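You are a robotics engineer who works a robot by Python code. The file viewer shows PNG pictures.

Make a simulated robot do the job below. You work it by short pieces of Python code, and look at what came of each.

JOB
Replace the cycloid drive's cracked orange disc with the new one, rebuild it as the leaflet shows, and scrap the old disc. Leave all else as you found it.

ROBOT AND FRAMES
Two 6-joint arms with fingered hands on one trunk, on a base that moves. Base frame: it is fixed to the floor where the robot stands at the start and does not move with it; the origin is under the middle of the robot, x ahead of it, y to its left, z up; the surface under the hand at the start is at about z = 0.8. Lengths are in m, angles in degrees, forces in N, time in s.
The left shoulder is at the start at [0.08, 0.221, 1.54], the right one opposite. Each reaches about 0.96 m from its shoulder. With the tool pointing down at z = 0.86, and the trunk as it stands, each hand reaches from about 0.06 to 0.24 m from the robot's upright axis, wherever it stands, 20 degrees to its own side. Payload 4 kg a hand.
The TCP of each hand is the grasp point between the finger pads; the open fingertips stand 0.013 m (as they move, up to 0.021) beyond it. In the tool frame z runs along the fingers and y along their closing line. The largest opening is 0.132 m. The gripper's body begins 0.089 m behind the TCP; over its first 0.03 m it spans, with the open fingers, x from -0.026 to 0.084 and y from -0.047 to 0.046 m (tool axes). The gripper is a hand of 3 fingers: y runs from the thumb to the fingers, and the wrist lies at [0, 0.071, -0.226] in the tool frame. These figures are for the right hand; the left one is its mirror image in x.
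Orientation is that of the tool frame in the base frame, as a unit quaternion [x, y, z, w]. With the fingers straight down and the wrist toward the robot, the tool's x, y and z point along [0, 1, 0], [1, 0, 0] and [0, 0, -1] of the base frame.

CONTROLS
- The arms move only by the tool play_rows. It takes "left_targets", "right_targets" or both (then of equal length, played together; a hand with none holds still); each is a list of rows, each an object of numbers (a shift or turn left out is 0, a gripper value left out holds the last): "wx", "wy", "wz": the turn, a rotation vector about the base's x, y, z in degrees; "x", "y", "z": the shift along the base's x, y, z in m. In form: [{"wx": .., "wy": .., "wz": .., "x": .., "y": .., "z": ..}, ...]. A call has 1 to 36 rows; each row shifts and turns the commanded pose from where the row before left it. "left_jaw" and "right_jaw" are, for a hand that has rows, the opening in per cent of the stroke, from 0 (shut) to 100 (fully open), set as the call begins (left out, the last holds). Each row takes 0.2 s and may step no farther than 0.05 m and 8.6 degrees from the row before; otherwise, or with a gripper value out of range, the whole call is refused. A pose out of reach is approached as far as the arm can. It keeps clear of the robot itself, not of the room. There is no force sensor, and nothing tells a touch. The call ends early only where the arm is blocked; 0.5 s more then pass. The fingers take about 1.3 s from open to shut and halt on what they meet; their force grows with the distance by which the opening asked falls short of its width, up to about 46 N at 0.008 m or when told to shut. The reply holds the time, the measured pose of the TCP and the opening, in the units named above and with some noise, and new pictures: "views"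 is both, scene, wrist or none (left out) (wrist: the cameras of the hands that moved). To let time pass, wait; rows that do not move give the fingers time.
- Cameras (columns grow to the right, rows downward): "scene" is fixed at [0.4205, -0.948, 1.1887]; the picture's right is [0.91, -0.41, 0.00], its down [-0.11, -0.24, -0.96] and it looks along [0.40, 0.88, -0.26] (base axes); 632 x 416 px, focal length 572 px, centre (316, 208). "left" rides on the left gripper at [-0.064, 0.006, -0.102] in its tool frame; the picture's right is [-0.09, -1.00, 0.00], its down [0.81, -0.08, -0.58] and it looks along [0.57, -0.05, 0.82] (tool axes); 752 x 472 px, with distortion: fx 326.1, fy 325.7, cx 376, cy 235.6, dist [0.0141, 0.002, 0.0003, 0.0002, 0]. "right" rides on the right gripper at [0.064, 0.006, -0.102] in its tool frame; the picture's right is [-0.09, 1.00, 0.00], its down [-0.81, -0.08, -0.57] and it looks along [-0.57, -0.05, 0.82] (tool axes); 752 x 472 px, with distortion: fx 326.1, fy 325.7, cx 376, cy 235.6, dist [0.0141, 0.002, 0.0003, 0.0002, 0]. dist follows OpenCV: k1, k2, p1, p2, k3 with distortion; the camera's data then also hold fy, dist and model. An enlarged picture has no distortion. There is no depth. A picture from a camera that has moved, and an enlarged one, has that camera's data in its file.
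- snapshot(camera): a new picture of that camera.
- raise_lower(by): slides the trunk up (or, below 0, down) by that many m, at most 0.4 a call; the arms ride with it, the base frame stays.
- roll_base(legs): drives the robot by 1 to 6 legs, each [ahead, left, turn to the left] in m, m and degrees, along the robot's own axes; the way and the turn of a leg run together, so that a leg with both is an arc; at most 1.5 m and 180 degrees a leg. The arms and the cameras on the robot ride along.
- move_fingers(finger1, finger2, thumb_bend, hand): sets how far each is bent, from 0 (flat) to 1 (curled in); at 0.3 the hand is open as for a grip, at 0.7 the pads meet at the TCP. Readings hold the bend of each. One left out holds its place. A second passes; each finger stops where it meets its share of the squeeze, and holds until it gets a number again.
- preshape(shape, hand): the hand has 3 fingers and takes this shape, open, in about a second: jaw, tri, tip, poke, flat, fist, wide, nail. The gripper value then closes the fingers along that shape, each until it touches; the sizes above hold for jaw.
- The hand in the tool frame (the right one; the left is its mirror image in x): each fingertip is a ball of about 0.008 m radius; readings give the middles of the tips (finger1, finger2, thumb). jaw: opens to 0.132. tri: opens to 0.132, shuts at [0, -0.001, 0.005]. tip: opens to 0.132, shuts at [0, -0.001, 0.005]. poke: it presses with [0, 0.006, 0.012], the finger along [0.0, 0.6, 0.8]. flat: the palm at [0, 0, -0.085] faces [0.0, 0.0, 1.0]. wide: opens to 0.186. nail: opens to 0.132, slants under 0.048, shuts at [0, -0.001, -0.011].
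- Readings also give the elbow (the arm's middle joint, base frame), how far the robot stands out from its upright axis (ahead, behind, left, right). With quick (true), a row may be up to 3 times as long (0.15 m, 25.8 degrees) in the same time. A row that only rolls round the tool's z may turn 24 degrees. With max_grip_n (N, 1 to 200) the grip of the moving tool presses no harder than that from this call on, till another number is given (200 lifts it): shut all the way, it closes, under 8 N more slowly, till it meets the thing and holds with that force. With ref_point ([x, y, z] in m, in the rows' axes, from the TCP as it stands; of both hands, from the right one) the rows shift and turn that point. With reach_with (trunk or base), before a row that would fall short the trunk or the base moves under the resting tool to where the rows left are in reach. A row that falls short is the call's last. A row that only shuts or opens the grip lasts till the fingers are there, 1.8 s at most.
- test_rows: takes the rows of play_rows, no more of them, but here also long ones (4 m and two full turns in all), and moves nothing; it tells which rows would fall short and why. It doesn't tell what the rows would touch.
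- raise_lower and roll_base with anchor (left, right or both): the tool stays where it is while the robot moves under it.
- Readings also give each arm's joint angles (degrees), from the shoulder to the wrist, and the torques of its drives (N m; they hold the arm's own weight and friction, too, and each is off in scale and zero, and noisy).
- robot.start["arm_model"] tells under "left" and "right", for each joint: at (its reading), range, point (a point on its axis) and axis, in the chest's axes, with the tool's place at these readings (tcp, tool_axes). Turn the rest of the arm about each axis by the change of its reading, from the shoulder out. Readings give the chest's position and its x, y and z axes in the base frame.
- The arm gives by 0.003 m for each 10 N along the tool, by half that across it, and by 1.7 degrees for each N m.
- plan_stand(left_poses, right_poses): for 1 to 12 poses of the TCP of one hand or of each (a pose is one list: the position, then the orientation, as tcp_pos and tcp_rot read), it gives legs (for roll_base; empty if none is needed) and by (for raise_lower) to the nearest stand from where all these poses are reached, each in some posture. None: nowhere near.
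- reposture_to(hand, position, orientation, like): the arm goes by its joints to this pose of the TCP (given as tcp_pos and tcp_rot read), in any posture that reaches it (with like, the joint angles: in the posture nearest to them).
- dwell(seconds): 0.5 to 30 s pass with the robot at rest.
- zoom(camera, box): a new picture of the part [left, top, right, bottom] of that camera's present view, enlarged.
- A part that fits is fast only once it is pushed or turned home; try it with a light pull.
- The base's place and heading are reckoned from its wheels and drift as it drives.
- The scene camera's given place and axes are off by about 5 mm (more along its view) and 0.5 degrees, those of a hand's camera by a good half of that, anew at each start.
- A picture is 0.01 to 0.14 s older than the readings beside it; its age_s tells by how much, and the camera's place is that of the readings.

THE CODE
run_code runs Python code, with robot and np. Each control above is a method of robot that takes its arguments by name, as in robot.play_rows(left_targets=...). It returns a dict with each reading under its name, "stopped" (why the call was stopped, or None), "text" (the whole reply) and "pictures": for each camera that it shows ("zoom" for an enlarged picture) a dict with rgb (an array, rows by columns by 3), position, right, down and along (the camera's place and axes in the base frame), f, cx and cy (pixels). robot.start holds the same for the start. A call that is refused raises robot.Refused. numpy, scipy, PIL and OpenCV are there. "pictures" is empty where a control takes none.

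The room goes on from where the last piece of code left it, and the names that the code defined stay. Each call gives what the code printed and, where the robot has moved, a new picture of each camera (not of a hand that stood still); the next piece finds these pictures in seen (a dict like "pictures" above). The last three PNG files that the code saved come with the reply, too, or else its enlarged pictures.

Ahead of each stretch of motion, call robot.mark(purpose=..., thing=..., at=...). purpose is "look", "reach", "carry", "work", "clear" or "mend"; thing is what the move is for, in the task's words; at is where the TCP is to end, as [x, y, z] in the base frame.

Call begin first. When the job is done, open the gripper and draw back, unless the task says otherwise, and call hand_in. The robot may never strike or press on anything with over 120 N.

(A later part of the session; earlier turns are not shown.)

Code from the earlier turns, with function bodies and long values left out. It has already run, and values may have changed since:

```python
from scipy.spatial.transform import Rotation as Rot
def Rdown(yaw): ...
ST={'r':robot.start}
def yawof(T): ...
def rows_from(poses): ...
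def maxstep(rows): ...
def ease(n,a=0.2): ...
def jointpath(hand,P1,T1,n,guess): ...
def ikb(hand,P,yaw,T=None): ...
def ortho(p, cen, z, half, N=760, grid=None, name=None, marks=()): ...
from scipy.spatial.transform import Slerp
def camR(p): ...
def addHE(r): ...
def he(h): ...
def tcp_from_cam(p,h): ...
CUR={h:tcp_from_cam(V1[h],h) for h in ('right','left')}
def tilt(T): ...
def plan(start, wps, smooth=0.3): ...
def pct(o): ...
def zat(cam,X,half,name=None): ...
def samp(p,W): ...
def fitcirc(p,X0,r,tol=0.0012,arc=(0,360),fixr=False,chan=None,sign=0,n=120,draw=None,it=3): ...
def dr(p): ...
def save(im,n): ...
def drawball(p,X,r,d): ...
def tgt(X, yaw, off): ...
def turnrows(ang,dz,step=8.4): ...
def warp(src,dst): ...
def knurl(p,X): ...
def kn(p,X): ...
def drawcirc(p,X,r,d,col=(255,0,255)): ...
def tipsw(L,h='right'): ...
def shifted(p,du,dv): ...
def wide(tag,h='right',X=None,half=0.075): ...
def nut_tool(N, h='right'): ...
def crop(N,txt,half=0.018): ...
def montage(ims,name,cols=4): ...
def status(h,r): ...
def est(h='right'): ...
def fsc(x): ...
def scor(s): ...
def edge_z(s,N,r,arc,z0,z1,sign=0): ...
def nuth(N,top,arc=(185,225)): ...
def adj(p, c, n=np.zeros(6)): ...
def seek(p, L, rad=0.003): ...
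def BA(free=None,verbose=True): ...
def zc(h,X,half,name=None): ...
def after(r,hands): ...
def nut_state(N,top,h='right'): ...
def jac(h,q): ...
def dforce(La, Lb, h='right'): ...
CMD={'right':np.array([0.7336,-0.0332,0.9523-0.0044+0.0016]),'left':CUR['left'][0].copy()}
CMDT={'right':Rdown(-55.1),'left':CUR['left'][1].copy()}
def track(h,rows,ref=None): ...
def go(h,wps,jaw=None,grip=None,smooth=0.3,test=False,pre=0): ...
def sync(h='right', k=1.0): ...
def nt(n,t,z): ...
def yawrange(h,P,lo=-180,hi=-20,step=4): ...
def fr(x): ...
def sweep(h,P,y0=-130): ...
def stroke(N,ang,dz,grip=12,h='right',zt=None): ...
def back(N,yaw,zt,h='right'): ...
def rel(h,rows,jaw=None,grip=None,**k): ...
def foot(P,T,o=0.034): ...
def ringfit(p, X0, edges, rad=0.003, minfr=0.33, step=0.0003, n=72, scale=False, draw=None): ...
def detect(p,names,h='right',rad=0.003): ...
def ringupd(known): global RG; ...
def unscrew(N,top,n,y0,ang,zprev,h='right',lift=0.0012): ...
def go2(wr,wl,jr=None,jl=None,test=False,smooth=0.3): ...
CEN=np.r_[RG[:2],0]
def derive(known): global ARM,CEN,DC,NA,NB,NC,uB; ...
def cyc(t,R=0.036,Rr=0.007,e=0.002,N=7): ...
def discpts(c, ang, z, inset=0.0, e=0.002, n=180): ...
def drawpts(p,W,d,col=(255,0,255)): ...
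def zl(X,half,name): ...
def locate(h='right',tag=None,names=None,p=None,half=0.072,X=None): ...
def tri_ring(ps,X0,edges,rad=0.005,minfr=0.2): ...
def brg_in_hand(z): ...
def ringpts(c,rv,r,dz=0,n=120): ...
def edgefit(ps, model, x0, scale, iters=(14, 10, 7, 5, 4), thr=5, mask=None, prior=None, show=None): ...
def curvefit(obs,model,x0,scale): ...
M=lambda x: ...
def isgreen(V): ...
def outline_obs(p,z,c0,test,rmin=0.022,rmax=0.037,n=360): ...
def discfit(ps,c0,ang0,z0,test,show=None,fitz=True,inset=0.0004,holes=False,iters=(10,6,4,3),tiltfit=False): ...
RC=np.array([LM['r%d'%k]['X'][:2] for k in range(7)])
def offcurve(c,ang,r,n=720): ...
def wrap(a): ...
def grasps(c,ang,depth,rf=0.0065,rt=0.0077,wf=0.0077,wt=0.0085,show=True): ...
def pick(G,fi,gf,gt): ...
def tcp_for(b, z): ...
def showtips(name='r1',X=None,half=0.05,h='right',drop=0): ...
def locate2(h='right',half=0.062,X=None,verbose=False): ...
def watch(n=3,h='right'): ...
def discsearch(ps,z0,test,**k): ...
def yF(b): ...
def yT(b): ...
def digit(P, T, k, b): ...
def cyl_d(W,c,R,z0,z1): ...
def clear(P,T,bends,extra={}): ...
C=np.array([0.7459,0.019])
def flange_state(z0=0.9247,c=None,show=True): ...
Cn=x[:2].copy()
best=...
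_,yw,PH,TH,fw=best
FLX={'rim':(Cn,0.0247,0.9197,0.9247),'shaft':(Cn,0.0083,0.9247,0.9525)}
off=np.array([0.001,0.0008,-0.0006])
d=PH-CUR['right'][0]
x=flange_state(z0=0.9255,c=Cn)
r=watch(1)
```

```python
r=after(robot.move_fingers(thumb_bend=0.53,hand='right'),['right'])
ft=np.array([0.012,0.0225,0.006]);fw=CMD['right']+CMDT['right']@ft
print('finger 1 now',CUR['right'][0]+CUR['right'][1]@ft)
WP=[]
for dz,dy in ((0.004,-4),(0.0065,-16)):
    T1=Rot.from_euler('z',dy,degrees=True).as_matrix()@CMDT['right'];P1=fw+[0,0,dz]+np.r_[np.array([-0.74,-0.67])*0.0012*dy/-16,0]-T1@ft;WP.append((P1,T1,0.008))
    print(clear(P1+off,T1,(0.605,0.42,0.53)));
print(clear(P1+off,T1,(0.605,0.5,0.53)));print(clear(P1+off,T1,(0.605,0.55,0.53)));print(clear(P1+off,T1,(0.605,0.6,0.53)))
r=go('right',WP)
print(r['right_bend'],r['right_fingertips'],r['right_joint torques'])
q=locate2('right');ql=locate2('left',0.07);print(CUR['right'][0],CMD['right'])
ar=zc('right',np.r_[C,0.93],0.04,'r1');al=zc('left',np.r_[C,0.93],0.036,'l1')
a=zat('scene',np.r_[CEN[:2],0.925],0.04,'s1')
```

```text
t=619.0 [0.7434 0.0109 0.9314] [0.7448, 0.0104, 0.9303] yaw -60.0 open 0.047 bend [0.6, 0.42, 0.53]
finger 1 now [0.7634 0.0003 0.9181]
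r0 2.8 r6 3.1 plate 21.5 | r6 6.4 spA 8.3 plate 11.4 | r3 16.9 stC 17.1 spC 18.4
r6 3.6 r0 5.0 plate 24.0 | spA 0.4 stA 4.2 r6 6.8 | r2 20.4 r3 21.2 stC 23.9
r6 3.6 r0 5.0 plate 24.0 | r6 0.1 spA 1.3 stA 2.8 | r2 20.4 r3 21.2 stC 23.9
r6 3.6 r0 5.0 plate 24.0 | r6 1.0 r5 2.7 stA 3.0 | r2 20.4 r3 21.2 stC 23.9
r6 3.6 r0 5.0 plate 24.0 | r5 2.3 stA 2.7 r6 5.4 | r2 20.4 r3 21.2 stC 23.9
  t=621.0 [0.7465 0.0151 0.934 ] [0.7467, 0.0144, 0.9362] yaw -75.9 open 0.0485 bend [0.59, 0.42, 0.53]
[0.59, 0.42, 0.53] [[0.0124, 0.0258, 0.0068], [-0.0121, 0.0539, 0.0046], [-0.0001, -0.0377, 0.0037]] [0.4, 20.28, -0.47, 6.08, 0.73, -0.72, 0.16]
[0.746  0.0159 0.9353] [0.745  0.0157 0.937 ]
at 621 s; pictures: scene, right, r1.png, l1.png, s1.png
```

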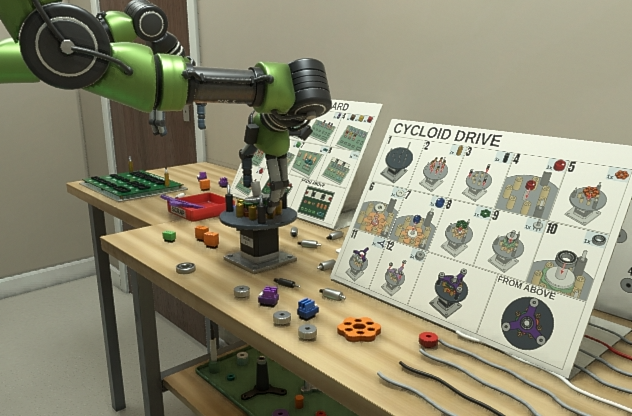

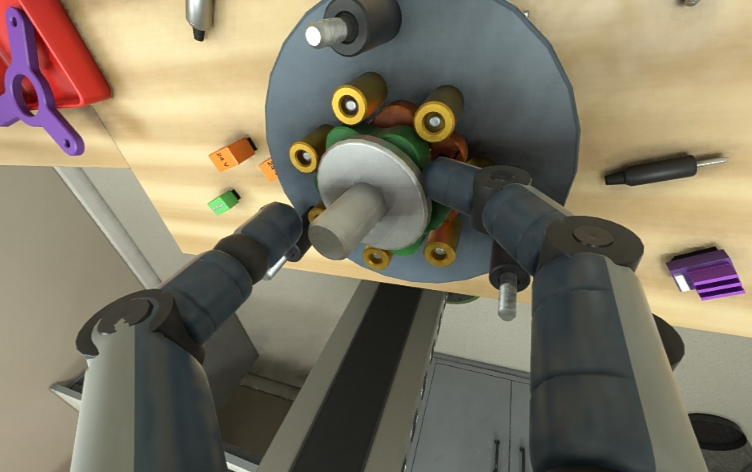

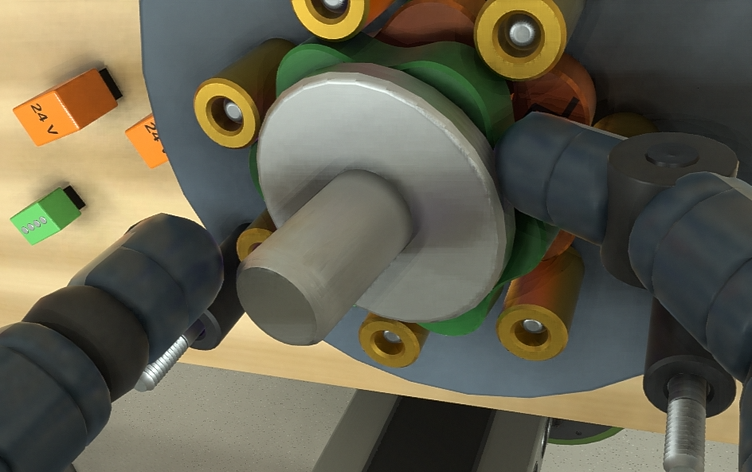

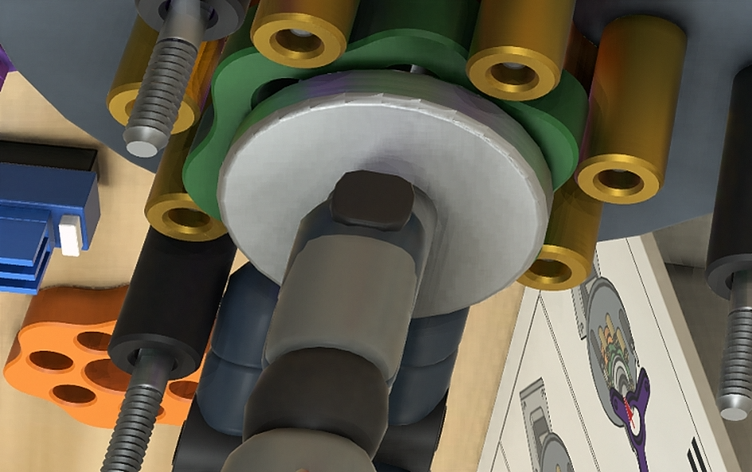

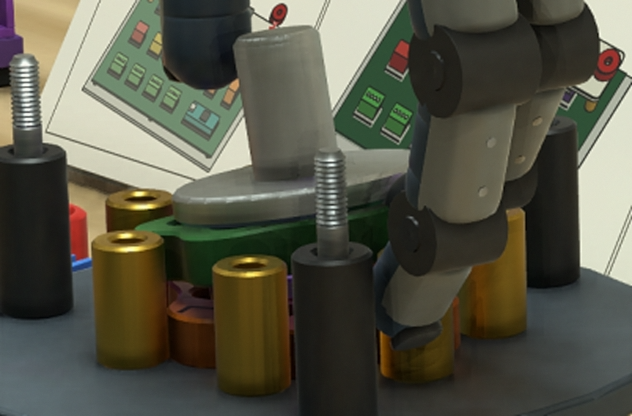

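```python
ar=zc('right',np.r_[C,0.93],0.04);al=zc('left',np.r_[C,0.93],0.036)
M=lambda x:[ringpts(x[:3],x[3:],0.0244,n=200),ringpts(x[:3],x[3:],0.0073,dz=0.0278,n=100)]
xf,res=curvefit([(al,[(220,190),(232,145),(275,108),(340,93),(420,103),(490,135),(540,185),(543,240),(510,288),(450,313),(250,255),(228,220)],0),
  (ar,[(258,160),(268,112),(300,82),(350,70),(410,88),(460,130),(495,190),(503,250),(480,300),(430,321),(380,315)],0),
  (ar,[(240,275),(262,265),(295,280),(314,315),(305,343),(275,340),(248,312)],1)],M,[0.7457,0.0188,0.929,-0.1,-0.1],[.001]*3+[.03]*2)
print(xf,res)
ax=Rot.from_rotvec([xf[3],xf[4],0]).apply([0,0,1]);P0,T0=CUR['right']
print('tilt',np.degrees(np.arccos(ax[2])),'toward',np.degrees(np.arctan2(ax[1],ax[0])),'centre in tool',T0.T@(xf[:3]-P0),'top',T0.T@(xf[:3]+ax*0.028-P0))
res=[]
for a in (6,12,18,24):
  for z in (0.919,0.921):
    def model(x):
        R=Rot.from_rotvec([x[4],x[5],0]).as_matrix();return [(discpts(x[:2],np.degrees(x[3]),x[2],inset=0.0002,n=240)-x[:3])@R.T+x[:3]]
    def mask(ip,ic,C_,V,j):
        n=len(j);k=V.shape[1];return isgreen(V[np.arange(n),np.clip(j-10,0,k-1)])|isgreen(V[np.arange(n),np.clip(j+10,0,k-1)])
    res.append(edgefit([ar,al],model,[0.745,0.0205,z,np.radians(a),-0.09,-0.09],[.001]*3+[.03]*3,thr=2.5,mask=mask,iters=(14,10,7,5,4,3)))
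res.sort(key=lambda a:-a[1]);print(res[:3]);xg=res[0][0]
ims=[]
for p in (ar,al):
    im=p['rgb'].copy()
    for C_ in M(xf)+model(xg): drawpts(p,C_,im)
    ims.append(im)
save(np.vstack(ims),'fit')
Rf=Rot.from_rotvec([xf[3],xf[4],0]).as_matrix();Rg=Rot.from_rotvec([xg[4],xg[5],0]).as_matrix()
Q=discpts([0,0],np.degrees(xg[3]),0,n=720)[:,:2]
for nm,t in [('f1',[0.0124,0.0258,0.0068])]+[('f2 %.2f'%b_,[-0.012,yF(b_),0.005]) for b_ in (0.54,0.56,0.58,0.6)]+[('th %.2f'%b_,[0,yT(b_),0.004]) for b_ in (0.53,0.56,0.59,0.62)]:
    w=P0+T0@t;a_=Rf.T@(w-xf[:3]);g_=Rg.T@(w-xg[:3])
    print(nm,w,'flange r,z %.1f %.1f'%(np.hypot(*a_[:2])*1e3,a_[2]*1e3),' green edge dist, z %.1f %.1f'%(np.linalg.norm(Q-g_[:2],axis=1).min()*1e3,g_[2]*1e3))
```

```text
[ 0.7466  0.0219  0.9253 -0.1548 -0.0933] [ 2.5  6.1  7.1  3.8 -0.7 -1.8  2.8  0.4  1.3 -0.1 -1.3 -0.7 -0.   0.3  0.4  4.9  6.3  4.5  2.   0.7  1.2  1.5  2.6  0.7 -0.3  0.6 -4.2  0.8  5.1
  2.3]
tilt 10.355400148587112 toward 121.06970767435863 centre in tool [ 0.0022 -0.0019  0.0112] top [ 0.0006 -0.0157 -0.0131]
[(array([ 0.7447,  0.0216,  0.9194,  0.1814, -0.1672, -0.085 ]), 141, 207), (array([ 0.7447,  0.0216,  0.9194,  0.1814, -0.1671, -0.0851]), 141, 206), (array([ 0.7447,  0.0216,  0.9194,  0.1812, -0.1671, -0.0851]), 140, 206)]
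f1 [ 0.7633 -0.0024  0.9201] flange r,z 28.0 -10.4  green edge dist, z 2.9 -4.8
f2 0.54 [ 0.7416 -0.0162  0.9193] flange r,z 37.2 -11.3  green edge dist, z 7.8 -6.1
f2 0.56 [ 0.7409 -0.0131  0.9205] flange r,z 34.5 -9.7  green edge dist, z 5.5 -4.4
f2 0.58 [ 0.7401 -0.01    0.9216] flange r,z 31.8 -8.0  green edge dist, z 3.3 -2.7
f2 0.60 [ 0.7393 -0.007   0.9227] flange r,z 29.2 -6.4  green edge dist, z 1.2 -1.1
th 0.53 [0.737  0.0513 0.944 ] flange r,z 27.3 23.8  green edge dist, z 5.2 29.8
th 0.56 [0.7382 0.0467 0.9424] flange r,z 22.9 21.3  green edge dist, z 9.6 27.3
th 0.59 [0.7394 0.0421 0.9407] flange r,z 18.5 18.9  green edge dist, z 13.2 24.7
th 0.62 [0.7405 0.0375 0.939 ] flange r,z 14.2 16.4  green edge dist, z 16.6 22.2
at 621 s; pictures: fit.png
```

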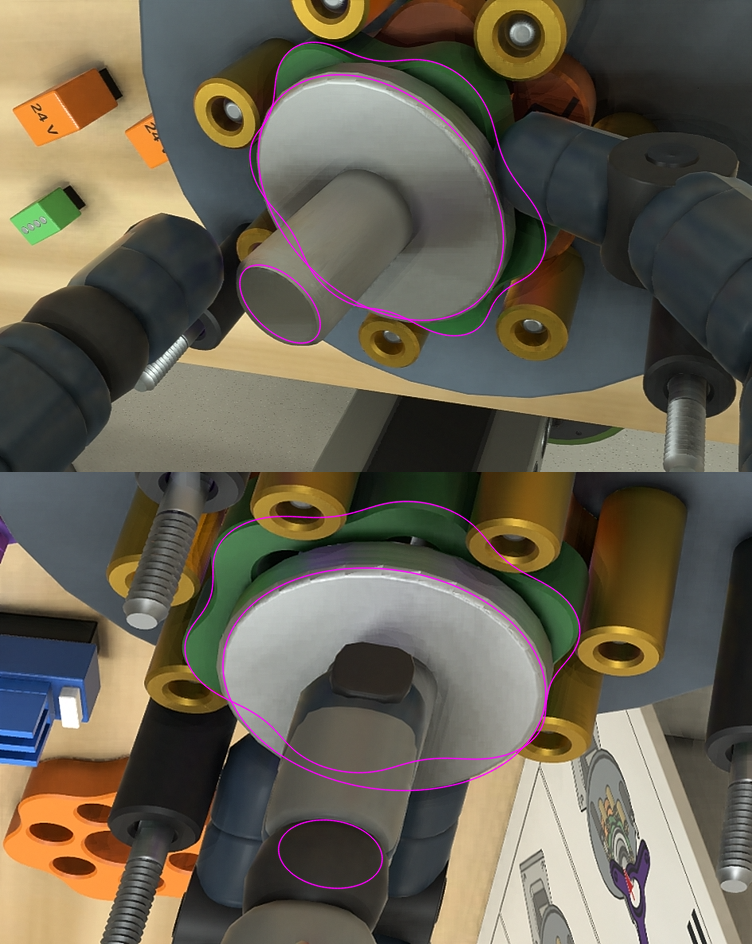

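```python
robot.mark(purpose='reach',thing='green disc (with the flange on it)',at=[0.745,0.02,0.918])
r=after(robot.move_fingers(thumb_bend=0.48,hand='right'),['right'])
r=after(robot.move_fingers(finger2=0.60,hand='right'),['right'])
print(r['right_bend'],r['right_fingertips'],r['right_joint torques'])
r=watch(2)
q=locate2('right');ql=locate2('left',0.07);print(CUR['right'][0],CMD['right'])
ar=zc('right',np.r_[C,0.93],0.04,'r1');al=zc('left',np.r_[C,0.93],0.036,'l1')
a=zat('scene',np.r_[CEN[:2],0.925],0.04,'s1')
```

```text
t=621.9 [0.7466 0.0151 0.934 ] [0.7468, 0.0144, 0.9362] yaw -75.9 open 0.0572 bend [0.59, 0.42, 0.48]
  t=623.3 [0.7472 0.0132 0.9349] [0.7467, 0.0122, 0.9366] yaw -75.9 open 0.0555 bend [0.6, 0.58, 0.48]
[0.6, 0.58, 0.48] [[0.012, 0.0238, 0.0073], [-0.0126, 0.0266, 0.0063], [0.0004, -0.0457, 0.0044]] [-2.22, 21.26, -0.33, 5.86, 1.5, -0.87, 0.0]
623.8 [0.7467, 0.0121, 0.9365] [0.6, 0.58, 0.48] [[0.012, 0.0238, 0.0073], [-0.0126, 0.0266, 0.0063], [0.0004, -0.0457, 0.0044]] [-2.92, 21.01, -0.54, 6.17, 1.64, -0.82, 0.04]
624.3 [0.7467, 0.0121, 0.9365] [0.6, 0.58, 0.48] [[0.012, 0.0238, 0.0073], [-0.0126, 0.0266, 0.0063], [0.0004, -0.0457, 0.0044]] [-3.08, 21.05, -0.41, 5.92, 1.74, -0.84, 0.05]
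  t=624.3 [0.7472 0.0131 0.9348] [0.7467, 0.0121, 0.9365] yaw -75.9 open 0.0554 bend [0.6, 0.58, 0.48]
[0.7464 0.0137 0.9349] [0.745  0.0157 0.937 ]
at 624 s; pictures: scene, right, r1.png, l1.png, s1.png
```

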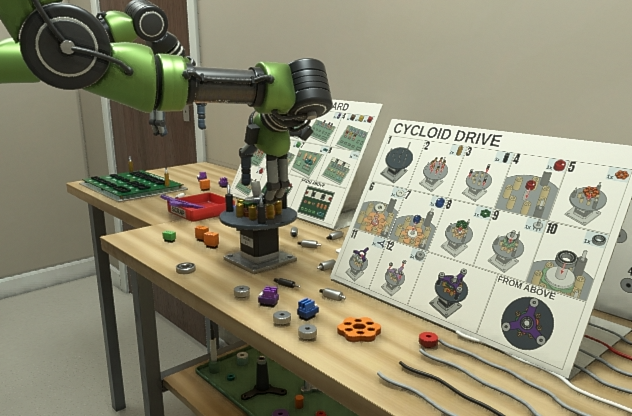

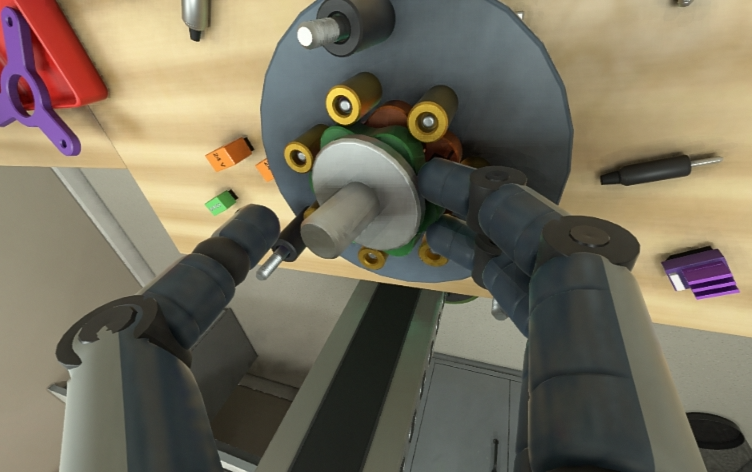

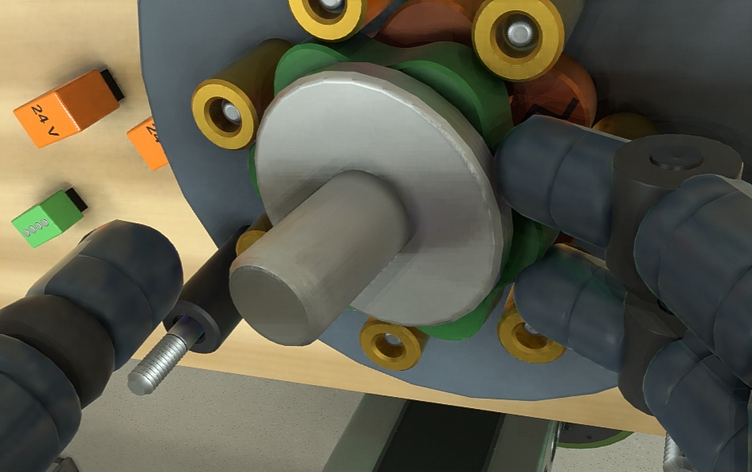

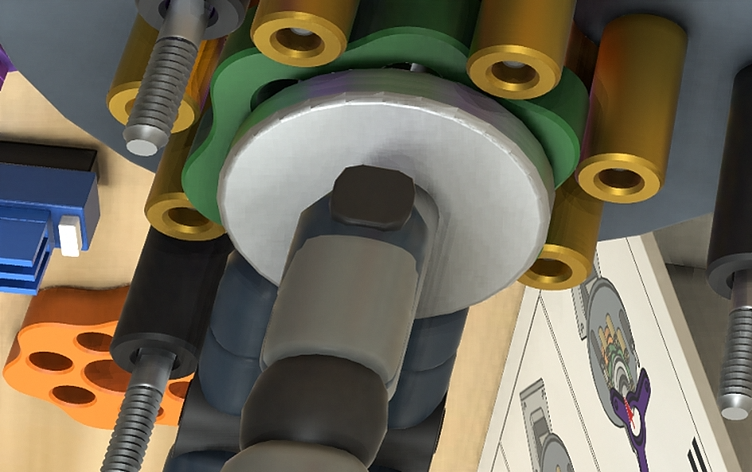

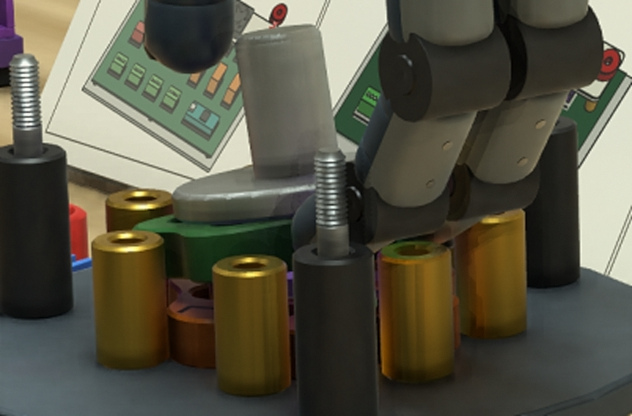

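```python
pv=np.array([0,0.0252,0.0062]);P0,T0=CUR['right'];pw=CMD['right']+CMDT['right']@pv;off=P0-CMD['right'];print(off)
WP=[]
for a in (-7,-14,-21,-27.5):
    T1=CMDT['right']@Rot.from_euler('x',a,degrees=True).as_matrix();P1=pw-T1@pv;WP.append((P1,T1,0.012))
    tw=P1+off+T1@[0,-0.0457,0.0044];g_=Rg.T@(tw-np.r_[xg[:2],0.9198])
    print(a,clear(P1+off,T1,(0.6,0.583,0.48),{'rim':(xf[:2],0.0247,0.915,0.925),'shaft':(xf[:2]+[-0.002,0.004],0.009,0.92,0.953)}),'thumb',tw,'green dist,z',round(np.linalg.norm(Q-g_[:2],axis=1).min()*1e3,1),round(g_[2]*1e3,1))
print(clear(P1+off,T1,(0.6,0.583,0.52)))
r=go('right',WP)
print(r['right_bend'],r['right_fingertips'],r['right_joint torques'])
q=locate2('right');ql=locate2('left',0.07);print(CUR['right'][0],CMD['right'])
W,ar=showtips(X=np.r_[C,0.922],half=0.042);print(W);al=zc('left',np.r_[C,0.92],0.036,'l1')
a=zat('scene',np.r_[CEN[:2],0.925],0.04,'s1')
```

```text
[ 0.0014 -0.0019 -0.0021]
-7 rim -1.4 r6 0.6 r0 5.0 | r5 1.7 r6 2.3 rim 2.7 | shaft 11.9 rim 12.2 r2 14.8 thumb [0.735  0.0595 0.9378] green dist,z 4.2 24.8
-14 rim -1.7 r6 0.8 r0 4.9 | r5 1.8 rim 2.5 r6 2.5 | r2 8.3 rim 9.1 r3 9.9 thumb [0.7346 0.061  0.9293] green dist,z 7.3 16.7
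-21 rim -2.0 r6 0.9 r0 4.8 | r5 1.8 rim 2.3 r6 2.7 | r2 3.9 r3 6.1 rim 7.9 thumb [0.7345 0.0615 0.9206] green dist,z 9.4 8.3
-27.5 rim -2.2 r6 1.0 r0 4.7 | r5 1.8 rim 2.0 r6 2.9 | r2 2.7 r3 5.0 rim 8.0 thumb [0.7346 0.0611 0.9126] green dist,z 10.5 0.3
r6 1.0 r0 4.7 plate 21.8 | r5 1.8 r6 2.9 stA 8.4 | r2 -0.2 r3 2.0 plate 13.4
  t=626.3 [0.7459 0.0187 0.926 ] [0.747, 0.0187, 0.9273] yaw -75.9 open 0.0553 bend [0.6, 0.6, 0.48]
[0.6, 0.6, 0.48] [[0.012, 0.0242, 0.0065], [-0.0126, 0.024, 0.0051], [0.0004, -0.0457, 0.0044]] [-3.61, 17.95, -0.76, 4.82, 1.04, -0.34, 0.05]
[0.7458 0.0184 0.9261] [0.744  0.0197 0.9254]
[[ 0.7635 -0.0028  0.923 ]
 [ 0.7395 -0.0084  0.9245]
 [ 0.7353  0.0618  0.9153]]
at 628 s; pictures: scene, right, r1.png, l1.png, s1.png
```

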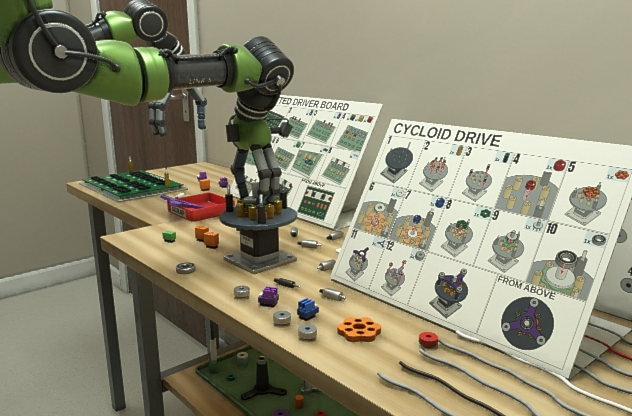

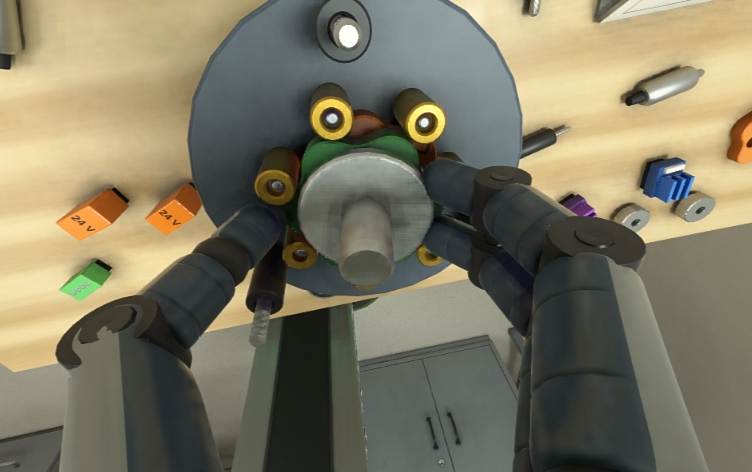

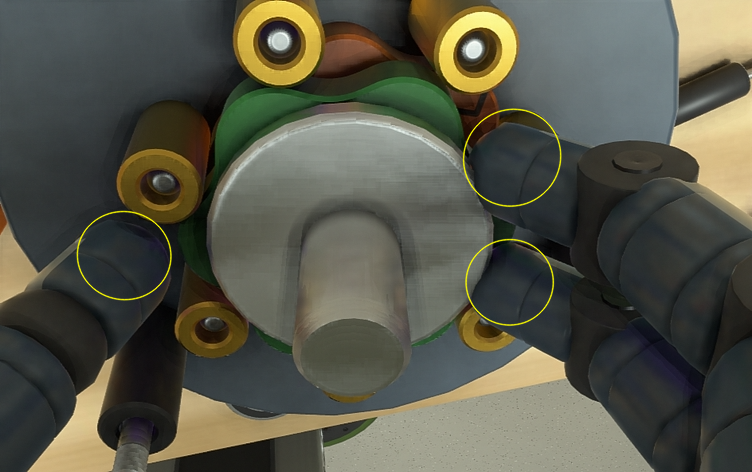

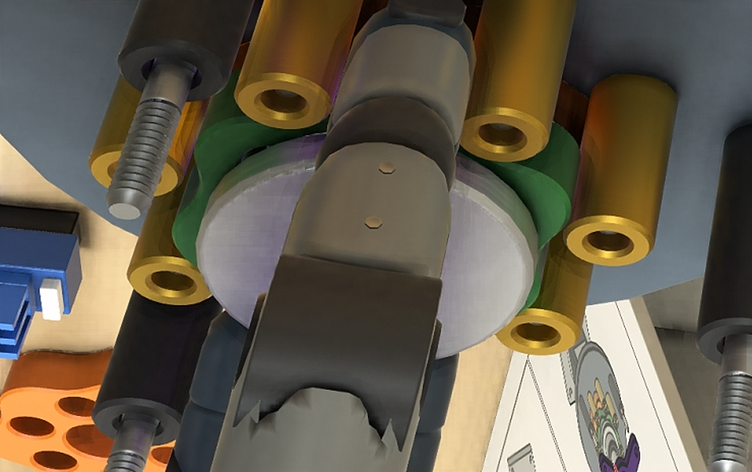

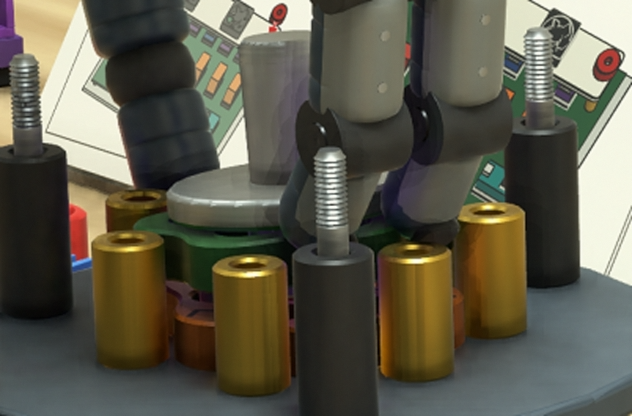

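```python
ar=zc('right',np.r_[C,0.925],0.04);al=zc('left',np.r_[C,0.925],0.036)
M=lambda x:[ringpts(x[:3],x[3:],0.0245,n=160),ringpts(x[:3],x[3:],0.0073,dz=0.0278,n=60)]
res=[edgefit([ar,al],M,[0.7455+dx,0.022,z,rx,ry],[.001]*3+[.03]*2,thr=3,iters=(14,10,7,5,4,3)) for dx in (0,) for z in (0.924,0.9255) for rx in (-0.05,-0.1,-0.15) for ry in (0,-0.05)]
res.sort(key=lambda a:-a[1]);print(res[:3]);xf=res[0][0]
res=[]
for a in (6,12,18):
  for z,t in ((0.9174,0),(0.919,-0.05),(0.920,-0.1)):
    res.append(edgefit([ar,al],model,[0.745,0.0205,z,np.radians(a),t,t/2],[.001]*3+[.03]*3,thr=2.5,mask=mask,iters=(10,7,5,4,3)))
res.sort(key=lambda a:-a[1]);print(res[:4]);xg=res[0][0]
ims=[]
for p in (ar,al):
    im=np.clip(p['rgb']*1.25,0,255).astype(np.uint8)
    for C_ in M(xf)+model(xg): drawpts(p,C_,im)
    ims.append(im)
save(np.vstack(ims),'fit')
P0,T0=CUR['right'];Rf=Rot.from_rotvec([xf[3],xf[4],0]).as_matrix();Rg=Rot.from_rotvec([xg[4],xg[5],0]).as_matrix()
Q=discpts([0,0],np.degrees(xg[3]),0,n=720)[:,:2]
print('centre in tool',T0.T@(xf[:3]-P0))
for nm,t in zip(('f1','f2','th'),ST['r']['right_fingertips']):
    w=P0+T0@t;a_=Rf.T@(w-xf[:3]);g_=Rg.T@(w-xg[:3])
    print(nm,w,'flange r,z %.1f %.1f'%(np.hypot(*a_[:2])*1e3,a_[2]*1e3),' green edge dist, z %.1f %.1f'%(np.linalg.norm(Q-g_[:2],axis=1).min()*1e3,g_[2]*1e3))
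```

```text
[(array([ 0.7451,  0.023 ,  0.9249, -0.1209, -0.034 ]), 140, 253), (array([ 0.7451,  0.023 ,  0.9249, -0.1209, -0.0337]), 140, 250), (array([ 0.7451,  0.023 ,  0.9249, -0.121 , -0.0342]), 139, 251)]
[(array([ 0.7445,  0.0222,  0.9184,  0.2266, -0.0799, -0.0251]), 113, 166), (array([ 0.7445,  0.0222,  0.9184,  0.2279, -0.0792, -0.0249]), 109, 164), (array([ 0.7444,  0.0222,  0.9184,  0.2276, -0.0785, -0.0248]), 105, 167), (array([ 0.7446,  0.0221,  0.9186,  0.2084, -0.0608, -0.0424]), 95, 147)]
centre in tool [ 0.0004 -0.0047  0.0005]
f1 [ 0.7635 -0.0028  0.923 ] flange r,z 31.2 -5.7  green edge dist, z 4.1 2.1
f2 [ 0.7395 -0.0084  0.9245] flange r,z 31.6 -4.0  green edge dist, z 3.3 3.7
th [0.7353 0.0618 0.9153] flange r,z 40.9 -4.5  green edge dist, z 9.8 0.3
at 628 s; pictures: fit.png
```

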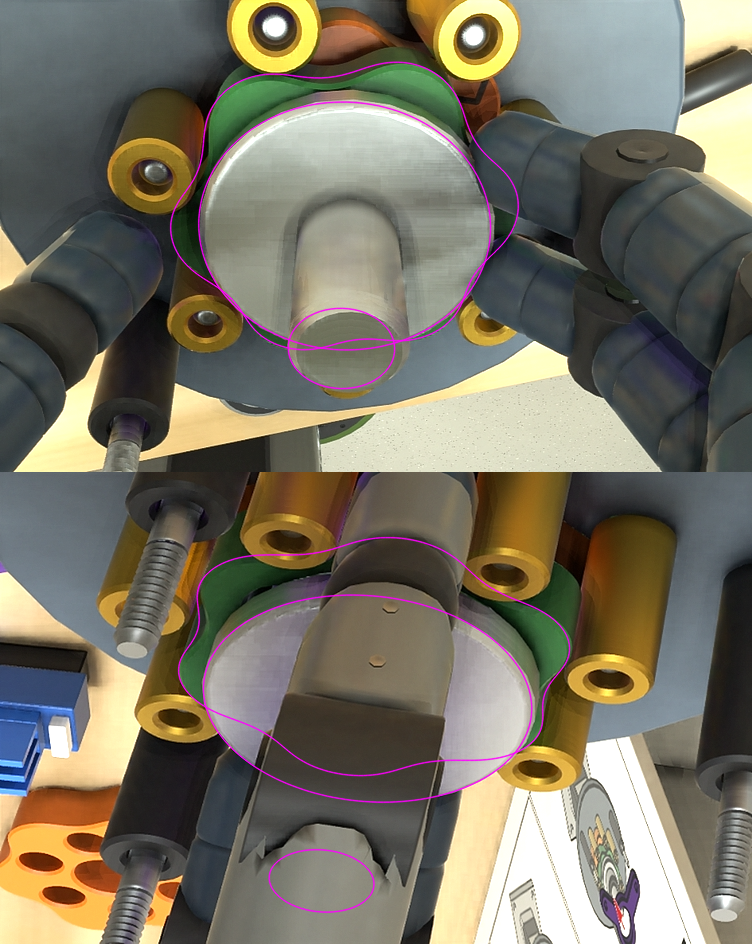

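```python
robot.mark(purpose='reach',thing='output flange',at=[0.745,0.015,0.933])
pv=np.array([0,0.0241,0.0058]);pw=CMD['right']+CMDT['right']@pv
T1=CMDT['right']@Rot.from_euler('x',18,degrees=True).as_matrix();P1=pw+[0,0,0.0015]-T1@pv
Tm=CMDT['right']@Rot.from_euler('x',9,degrees=True).as_matrix();Pm=pw+[0,0,0.0003]-Tm@pv
r=go('right',[(Pm,Tm,0.012),(P1,T1,0.012)])
print(r['right_bend'],r['right_fingertips'],r['right_joint torques'])
def fl_state(x0,show='fit'):
    q=locate2('right');ql=locate2('left',0.07)
    ar=zc('right',x0[:3]+[0,0,0.004],0.042);al=zc('left',x0[:3]+[0,0,0.004],0.036)
    M=lambda x:[ringpts(x[:3],x[3:],0.0245,n=160),ringpts(x[:3],x[3:],0.0073,dz=0.0278,n=60)]
    res=[edgefit([ar,al],M,x0+np.array([0,dy,dz,rx,0]),[.001]*3+[.03]*2,thr=3,iters=(14,10,7,5,4,3)) for dy,dz,rx in ((0,0,0),(0,0.0015,-0.05),(0,-0.001,0.05),(-0.002,0,0.05),(-0.003,0.002,0.1),(0.002,0,0),(0,0.003,0))]
    res.sort(key=lambda a:-a[1]);xf=res[0][0]
    P0,T0=CUR['right'];Rf=Rot.from_rotvec([xf[3],xf[4],0]).as_matrix()
    print('flange',res[0],'tilt %.1f'%np.degrees(np.hypot(*xf[3:])),'centre in tool',T0.T@(xf[:3]-P0),'axis',T0.T@Rf[:,2],'TCP',P0)
    for nm,t in zip(('f1','f2','th'),ST['r']['right_fingertips']):
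        w=P0+T0@t;a_=Rf.T@(w-xf[:3]);print('  ',nm,w,'flange r,z %.1f %.1f'%(np.hypot(*a_[:2])*1e3,a_[2]*1e3))
    ims=[]
    for p in (ar,al):
        im=np.clip(p['rgb']*1.15,0,255).astype(np.uint8)
        for C_ in M(xf): drawpts(p,C_,im)
        ims.append(im)
    save(np.vstack(ims),show);zat('scene',np.r_[CEN[:2],xf[2]],0.04,'s1')
    return xf
xf=fl_state(xf)
```

```text
t=630.1 [0.747  0.017  0.9351] [0.7473, 0.0155, 0.9346] yaw -75.9 open 0.0578 bend [0.59, 0.59, 0.48]
[0.59, 0.59, 0.48] [[0.012, 0.0267, 0.0067], [-0.0122, 0.0271, 0.0054], [0.0004, -0.0457, 0.0044]] [-2.96, 14.31, -0.57, 3.93, 0.79, -0.88, 0.23]
flange (array([0.7453, 0.0199, 0.9239, 0.0075, 0.0079]), 183, 263) tilt 0.6 centre in tool [-0.0008 -0.0003  0.0114] axis [ 0.0027 -0.1655 -0.9862] TCP [0.7466 0.0179 0.9351]
   f1 [ 0.7643 -0.0036  0.9238] flange r,z 30.3 0.2
   f2 [ 0.741  -0.0101  0.9251] flange r,z 30.3 1.4
   th [0.7359 0.0624 0.9387] flange r,z 43.6 14.4
at 637 s; pictures: scene, right, fit.png, s1.png
```

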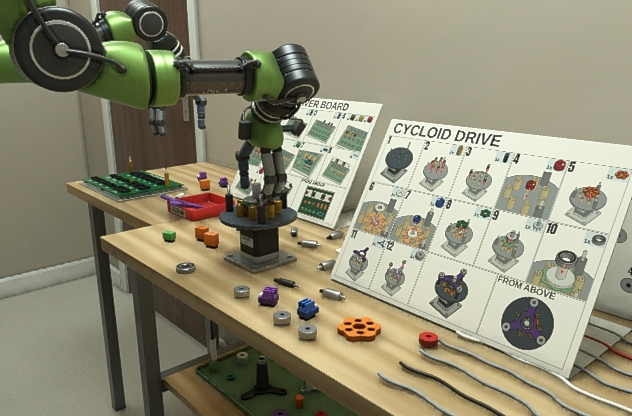

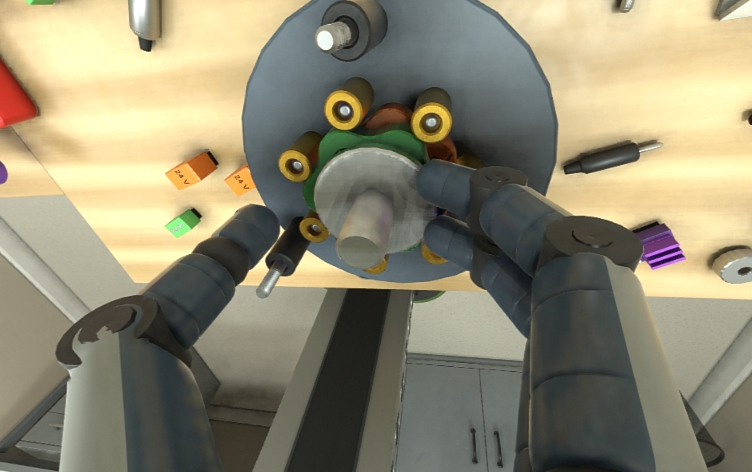

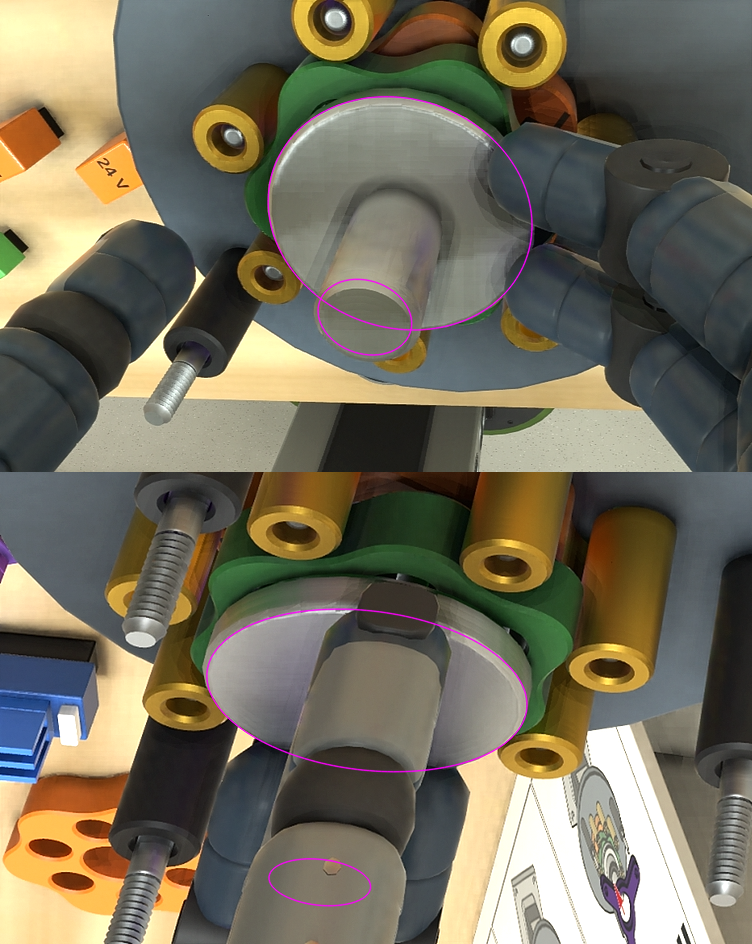

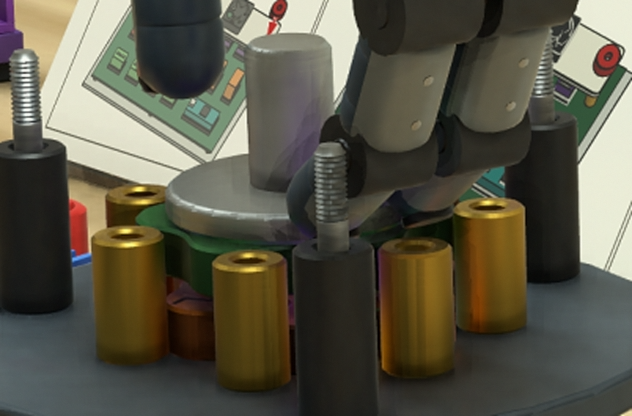

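```python
robot.mark(purpose='mend',thing='output flange (slid off the fingertips)',at=[0.7432,0.0122,0.93])
r=rel('right',[{'z':0.0015}]*2)
r=after(robot.move_fingers(finger1=0.545,finger2=0.42,hand='right'),['right'])
print(r['right_bend'],r['right_fingertips'],r['right_joint torques'])
q=locate2('right');P0,T0=CUR['right'];off=P0-CMD['right'];print(P0,off)
yw=-62;TH=Rdown(yw)@Rot.from_euler('x',19.5,degrees=True).as_matrix()
fw=np.r_[CEN[:2]+0.0300*np.array([np.cos(np.radians(-47)),np.sin(np.radians(-47))]),0.9157]
PH=fw-TH@[0.012,0.0265,0.0055];print(PH)
FLX={'rim':(CEN,0.0247,0.9197,0.9247),'shaft':(CEN,0.0083,0.9247,0.9525)}
WP=[(PH+[0,0,0.009],TH),(PH,TH)]
sl=Slerp([0,1],Rot.from_matrix([T0,TH]))
for s in (0,0.33,0.66,1): print(clear(P0+(WP[0][0]-P0)*s,sl(s).as_matrix(),(0.545,0.42,0.48),FLX))
for dz in (0.005,0): print(clear(PH+[0,0,dz],TH,(0.545,0.42,0.48),FLX))
print(clear(PH,TH,(0.60,0.42,0.48),FLX))
```

```text
t=637.7 [0.7468 0.018  0.9376] [0.747, 0.0166, 0.937] yaw -75.8 open 0.0555 bend [0.6, 0.59, 0.48]
  t=638.9 [0.7468 0.0184 0.9357] [0.7467, 0.0171, 0.937] yaw -75.9 open 0.0657 bend [0.54, 0.42, 0.48]
[0.54, 0.42, 0.48] [[0.0113, 0.0345, 0.0057], [-0.012, 0.0533, 0.0048], [0.0004, -0.0457, 0.0044]] [0.49, 19.68, -0.43, 5.19, 0.35, -0.32, -0.01]
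[0.746  0.0185 0.9371] [ 0.0015  0.0007 -0.0003]
[0.7448 0.0116 0.9297]
r6 2.1 rim 2.8 r0 8.6 | spA 1.0 stA 4.8 r6 8.0 | r2 18.3 rim 19.1 r3 19.9
r6 1.7 rim 3.6 r0 7.1 | spA 4.3 r6 7.4 stA 8.1 | stC 17.0 rim 19.4 spC 19.5
r6 1.7 rim 4.2 r0 5.7 | r6 7.3 spA 7.7 stA 11.5 | stC 14.1 spC 19.2 shaft 20.1
r6 2.0 r0 4.4 rim 4.7 | r6 7.7 spA 11.1 stA 14.9 | stC 12.4 shaft 18.4 spC 20.2
r6 0.5 r0 3.3 rim 4.7 | r6 7.7 spA 11.1 plate 12.2 | stC 11.9 shaft 16.8 spC 17.0
r6 0.4 r0 3.2 rim 5.6 | plate 7.2 r6 7.7 spA 11.1 | stC 11.9 spC 13.4 rim 14.2
rim -3.2 r0 1.1 r6 1.4 | plate 7.2 r6 7.7 spA 11.1 | stC 11.9 spC 13.4 rim 14.2
at 639 s; pictures: scene, right, 1615_zoom.png
```

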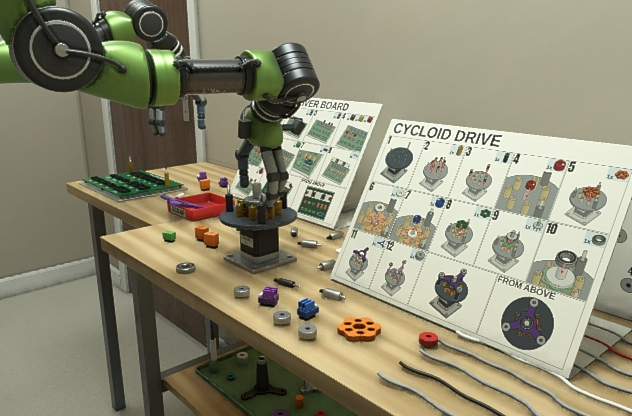

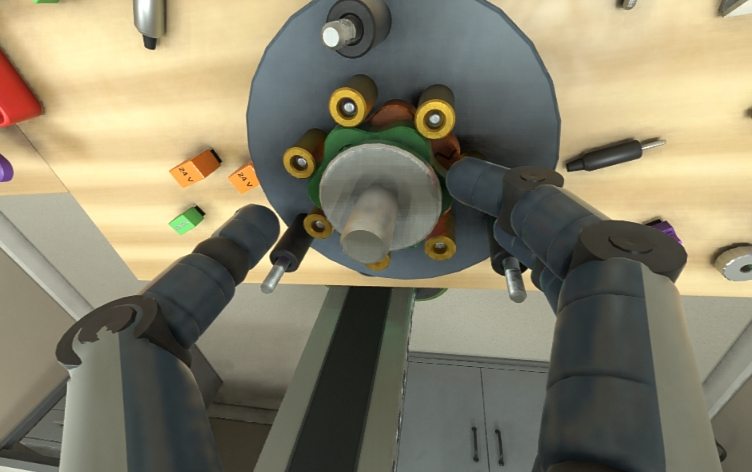

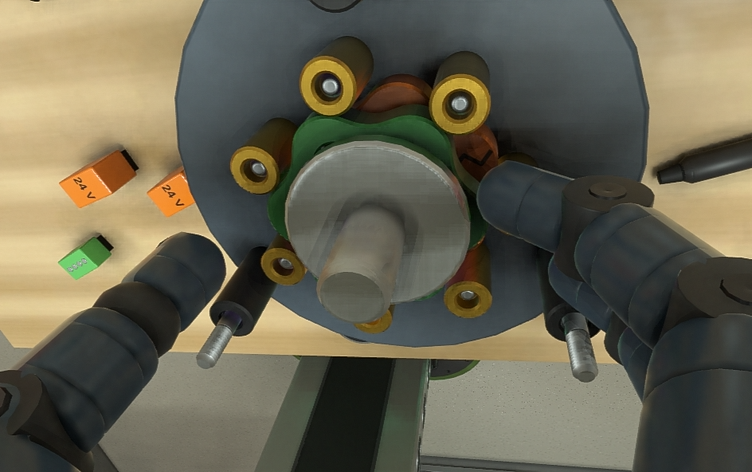

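```python
off=np.array([0.0008,0.0007,-0.0005])
r=go('right',[(WP[0][0]-off,TH,0.02),(PH-off,TH,0.015)],grip=20)
q=locate2('right');print(CUR['right'][0],PH)
r=after(robot.move_fingers(finger1=0.645,hand='right'),['right'])
print(r['right_bend'],r['right_fingertips'],r['right_joint torques'])
r=watch(1)
xf=fl_state(np.array([0.7455,0.0205,0.9247,-0.03,-0.02]))
```

```text
t=640.7 [0.744  0.0096 0.9305] [0.7469, 0.0095, 0.9311] yaw -61.7 open 0.0657 bend [0.54, 0.42, 0.48]
[0.7444 0.012  0.9301] [0.7448 0.0116 0.9297]
  t=641.8 [0.748  0.0104 0.9315] [0.748, 0.0094, 0.933] yaw -61.8 open 0.0522 bend [0.62, 0.42, 0.48]
[0.62, 0.42, 0.48] [[0.0111, 0.021, 0.0062], [-0.0113, 0.0535, 0.0045], [0.0004, -0.0457, 0.0044]] [-2.82, 15.57, -0.41, 3.2, 0.51, -1.76, 0.45]
642.5 [0.7478, 0.0087, 0.9324] [0.63, 0.42, 0.48] [[0.0112, 0.0202, 0.0046], [-0.0113, 0.0535, 0.0045], [0.0004, -0.0457, 0.0044]] [-2.4, 16.53, -0.63, 3.23, 0.61, -1.61, 0.37]
  t=642.5 [0.7459 0.0108 0.9324] [0.7478, 0.0087, 0.9324] yaw -61.7 open 0.0515 bend [0.63, 0.42, 0.48]
flange (array([ 0.7434,  0.0191,  0.9271, -0.0266, -0.0331]), 126, 230) tilt 2.4 centre in tool [ 0.0015 -0.0071  0.0074] axis [-0.0163 -0.3672 -0.93  ] TCP [0.7464 0.0103 0.9317]
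   f1 [0.7646 0.0002 0.9207] flange r,z 28.1 -7.6
   f2 [ 0.7597 -0.0382  0.9098] flange r,z 58.9 -19.4
   th [0.7257 0.0498 0.9427] flange r,z 34.8 16.9
at 650 s; pictures: scene, right, fit.png, s1.png
```

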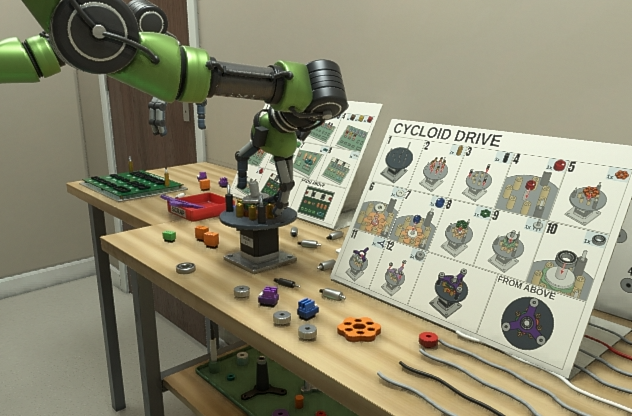

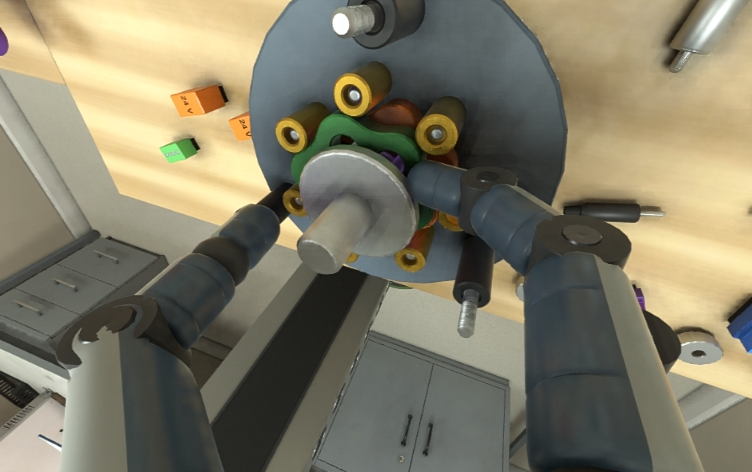

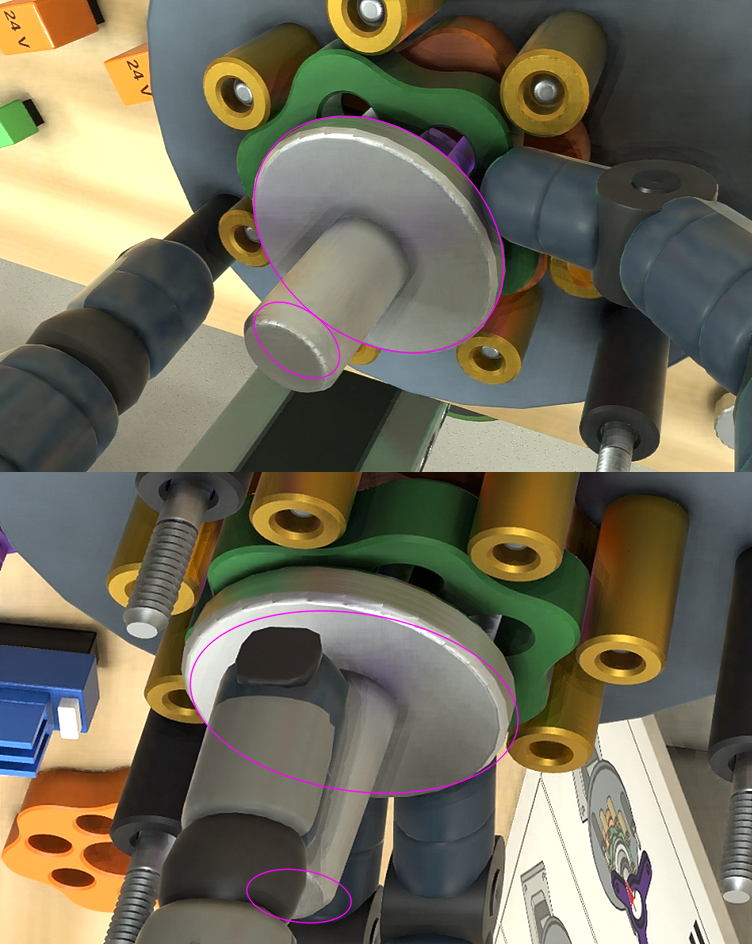

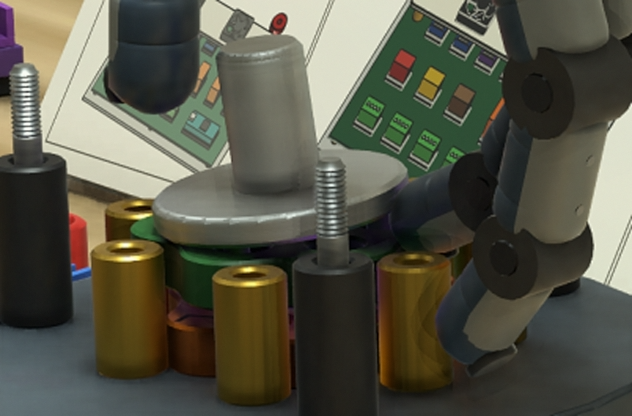

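```python
ft=np.array([0.012,0.020,0.005]);fw=CMD['right']+CMDT['right']@ft;print(fw+off)
WP=[]
for dz,dy,dl in ((0.004,-4,0),(0.0062,-13.5,0.0008)):
    T1=Rot.from_euler('z',dy,degrees=True).as_matrix()@CMDT['right'];P1=fw+[0,0,dz]+np.r_[np.array([-0.74,-0.67])*dl,0]-T1@ft;WP.append((P1,T1,0.008))
    print(clear(P1+off,T1,(0.62,0.42,0.48)))
for b_ in (0.47,0.5,0.55,0.6): print(clear(P1+off,T1,(0.62,b_,0.48)))
r=go('right',WP)
print(r['right_bend'],r['right_fingertips'],r['right_joint torques'])
q=locate2('right');ql=locate2('left',0.07);print(CUR['right'][0],CMD['right'])
W,ar=showtips(X=np.r_[C,0.93],half=0.042);print(W);al=zc('left',np.r_[C,0.93],0.036,'l1')
a=zat('scene',np.r_[CEN[:2],0.925],0.04,'s1')
```

```text
[0.7635 0.0021 0.9183]
r0 2.5 r6 4.2 plate 22.0 | r6 7.2 spA 8.3 plate 11.2 | stC 14.4 spC 18.0 r3 19.6
r0 4.4 r6 4.6 plate 24.2 | spA 1.5 stA 5.3 r6 7.4 | stC 22.1 r2 23.0 r3 24.0
r0 4.4 r6 4.6 plate 24.2 | spA 1.5 r6 1.9 stA 5.0 | stC 22.1 r2 23.0 r3 24.0
r0 4.4 r6 4.6 plate 24.2 | r6 -0.4 spA 1.9 stA 4.1 | stC 22.1 r2 23.0 r3 24.0
r0 4.4 r6 4.6 plate 24.2 | r6 -0.4 stA 3.9 spA 4.0 | stC 22.1 r2 23.0 r3 24.0
r0 4.4 r6 4.6 plate 24.2 | r5 2.7 stA 3.7 r6 3.9 | stC 22.1 r2 23.0 r3 24.0
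  t=655.1 [0.7486 0.013  0.9372] [0.7495, 0.0132, 0.9366] yaw -75.7 open 0.0492 bend [0.64, 0.42, 0.48]
[0.64, 0.42, 0.48] [[0.012, 0.0177, 0.0048], [-0.0113, 0.0535, 0.0045], [0.0004, -0.0457, 0.0044]] [-1.05, 15.5, -0.74, 4.19, 0.39, -1.03, 0.39]
[0.748  0.0149 0.937 ] [0.7462 0.0145 0.9364]
[[ 0.7634  0.0032  0.9266]
 [ 0.7492 -0.0354  0.9151]
 [ 0.7373  0.0582  0.948 ]]
at 655 s; pictures: scene, right, r1.png, l1.png, s1.png
```

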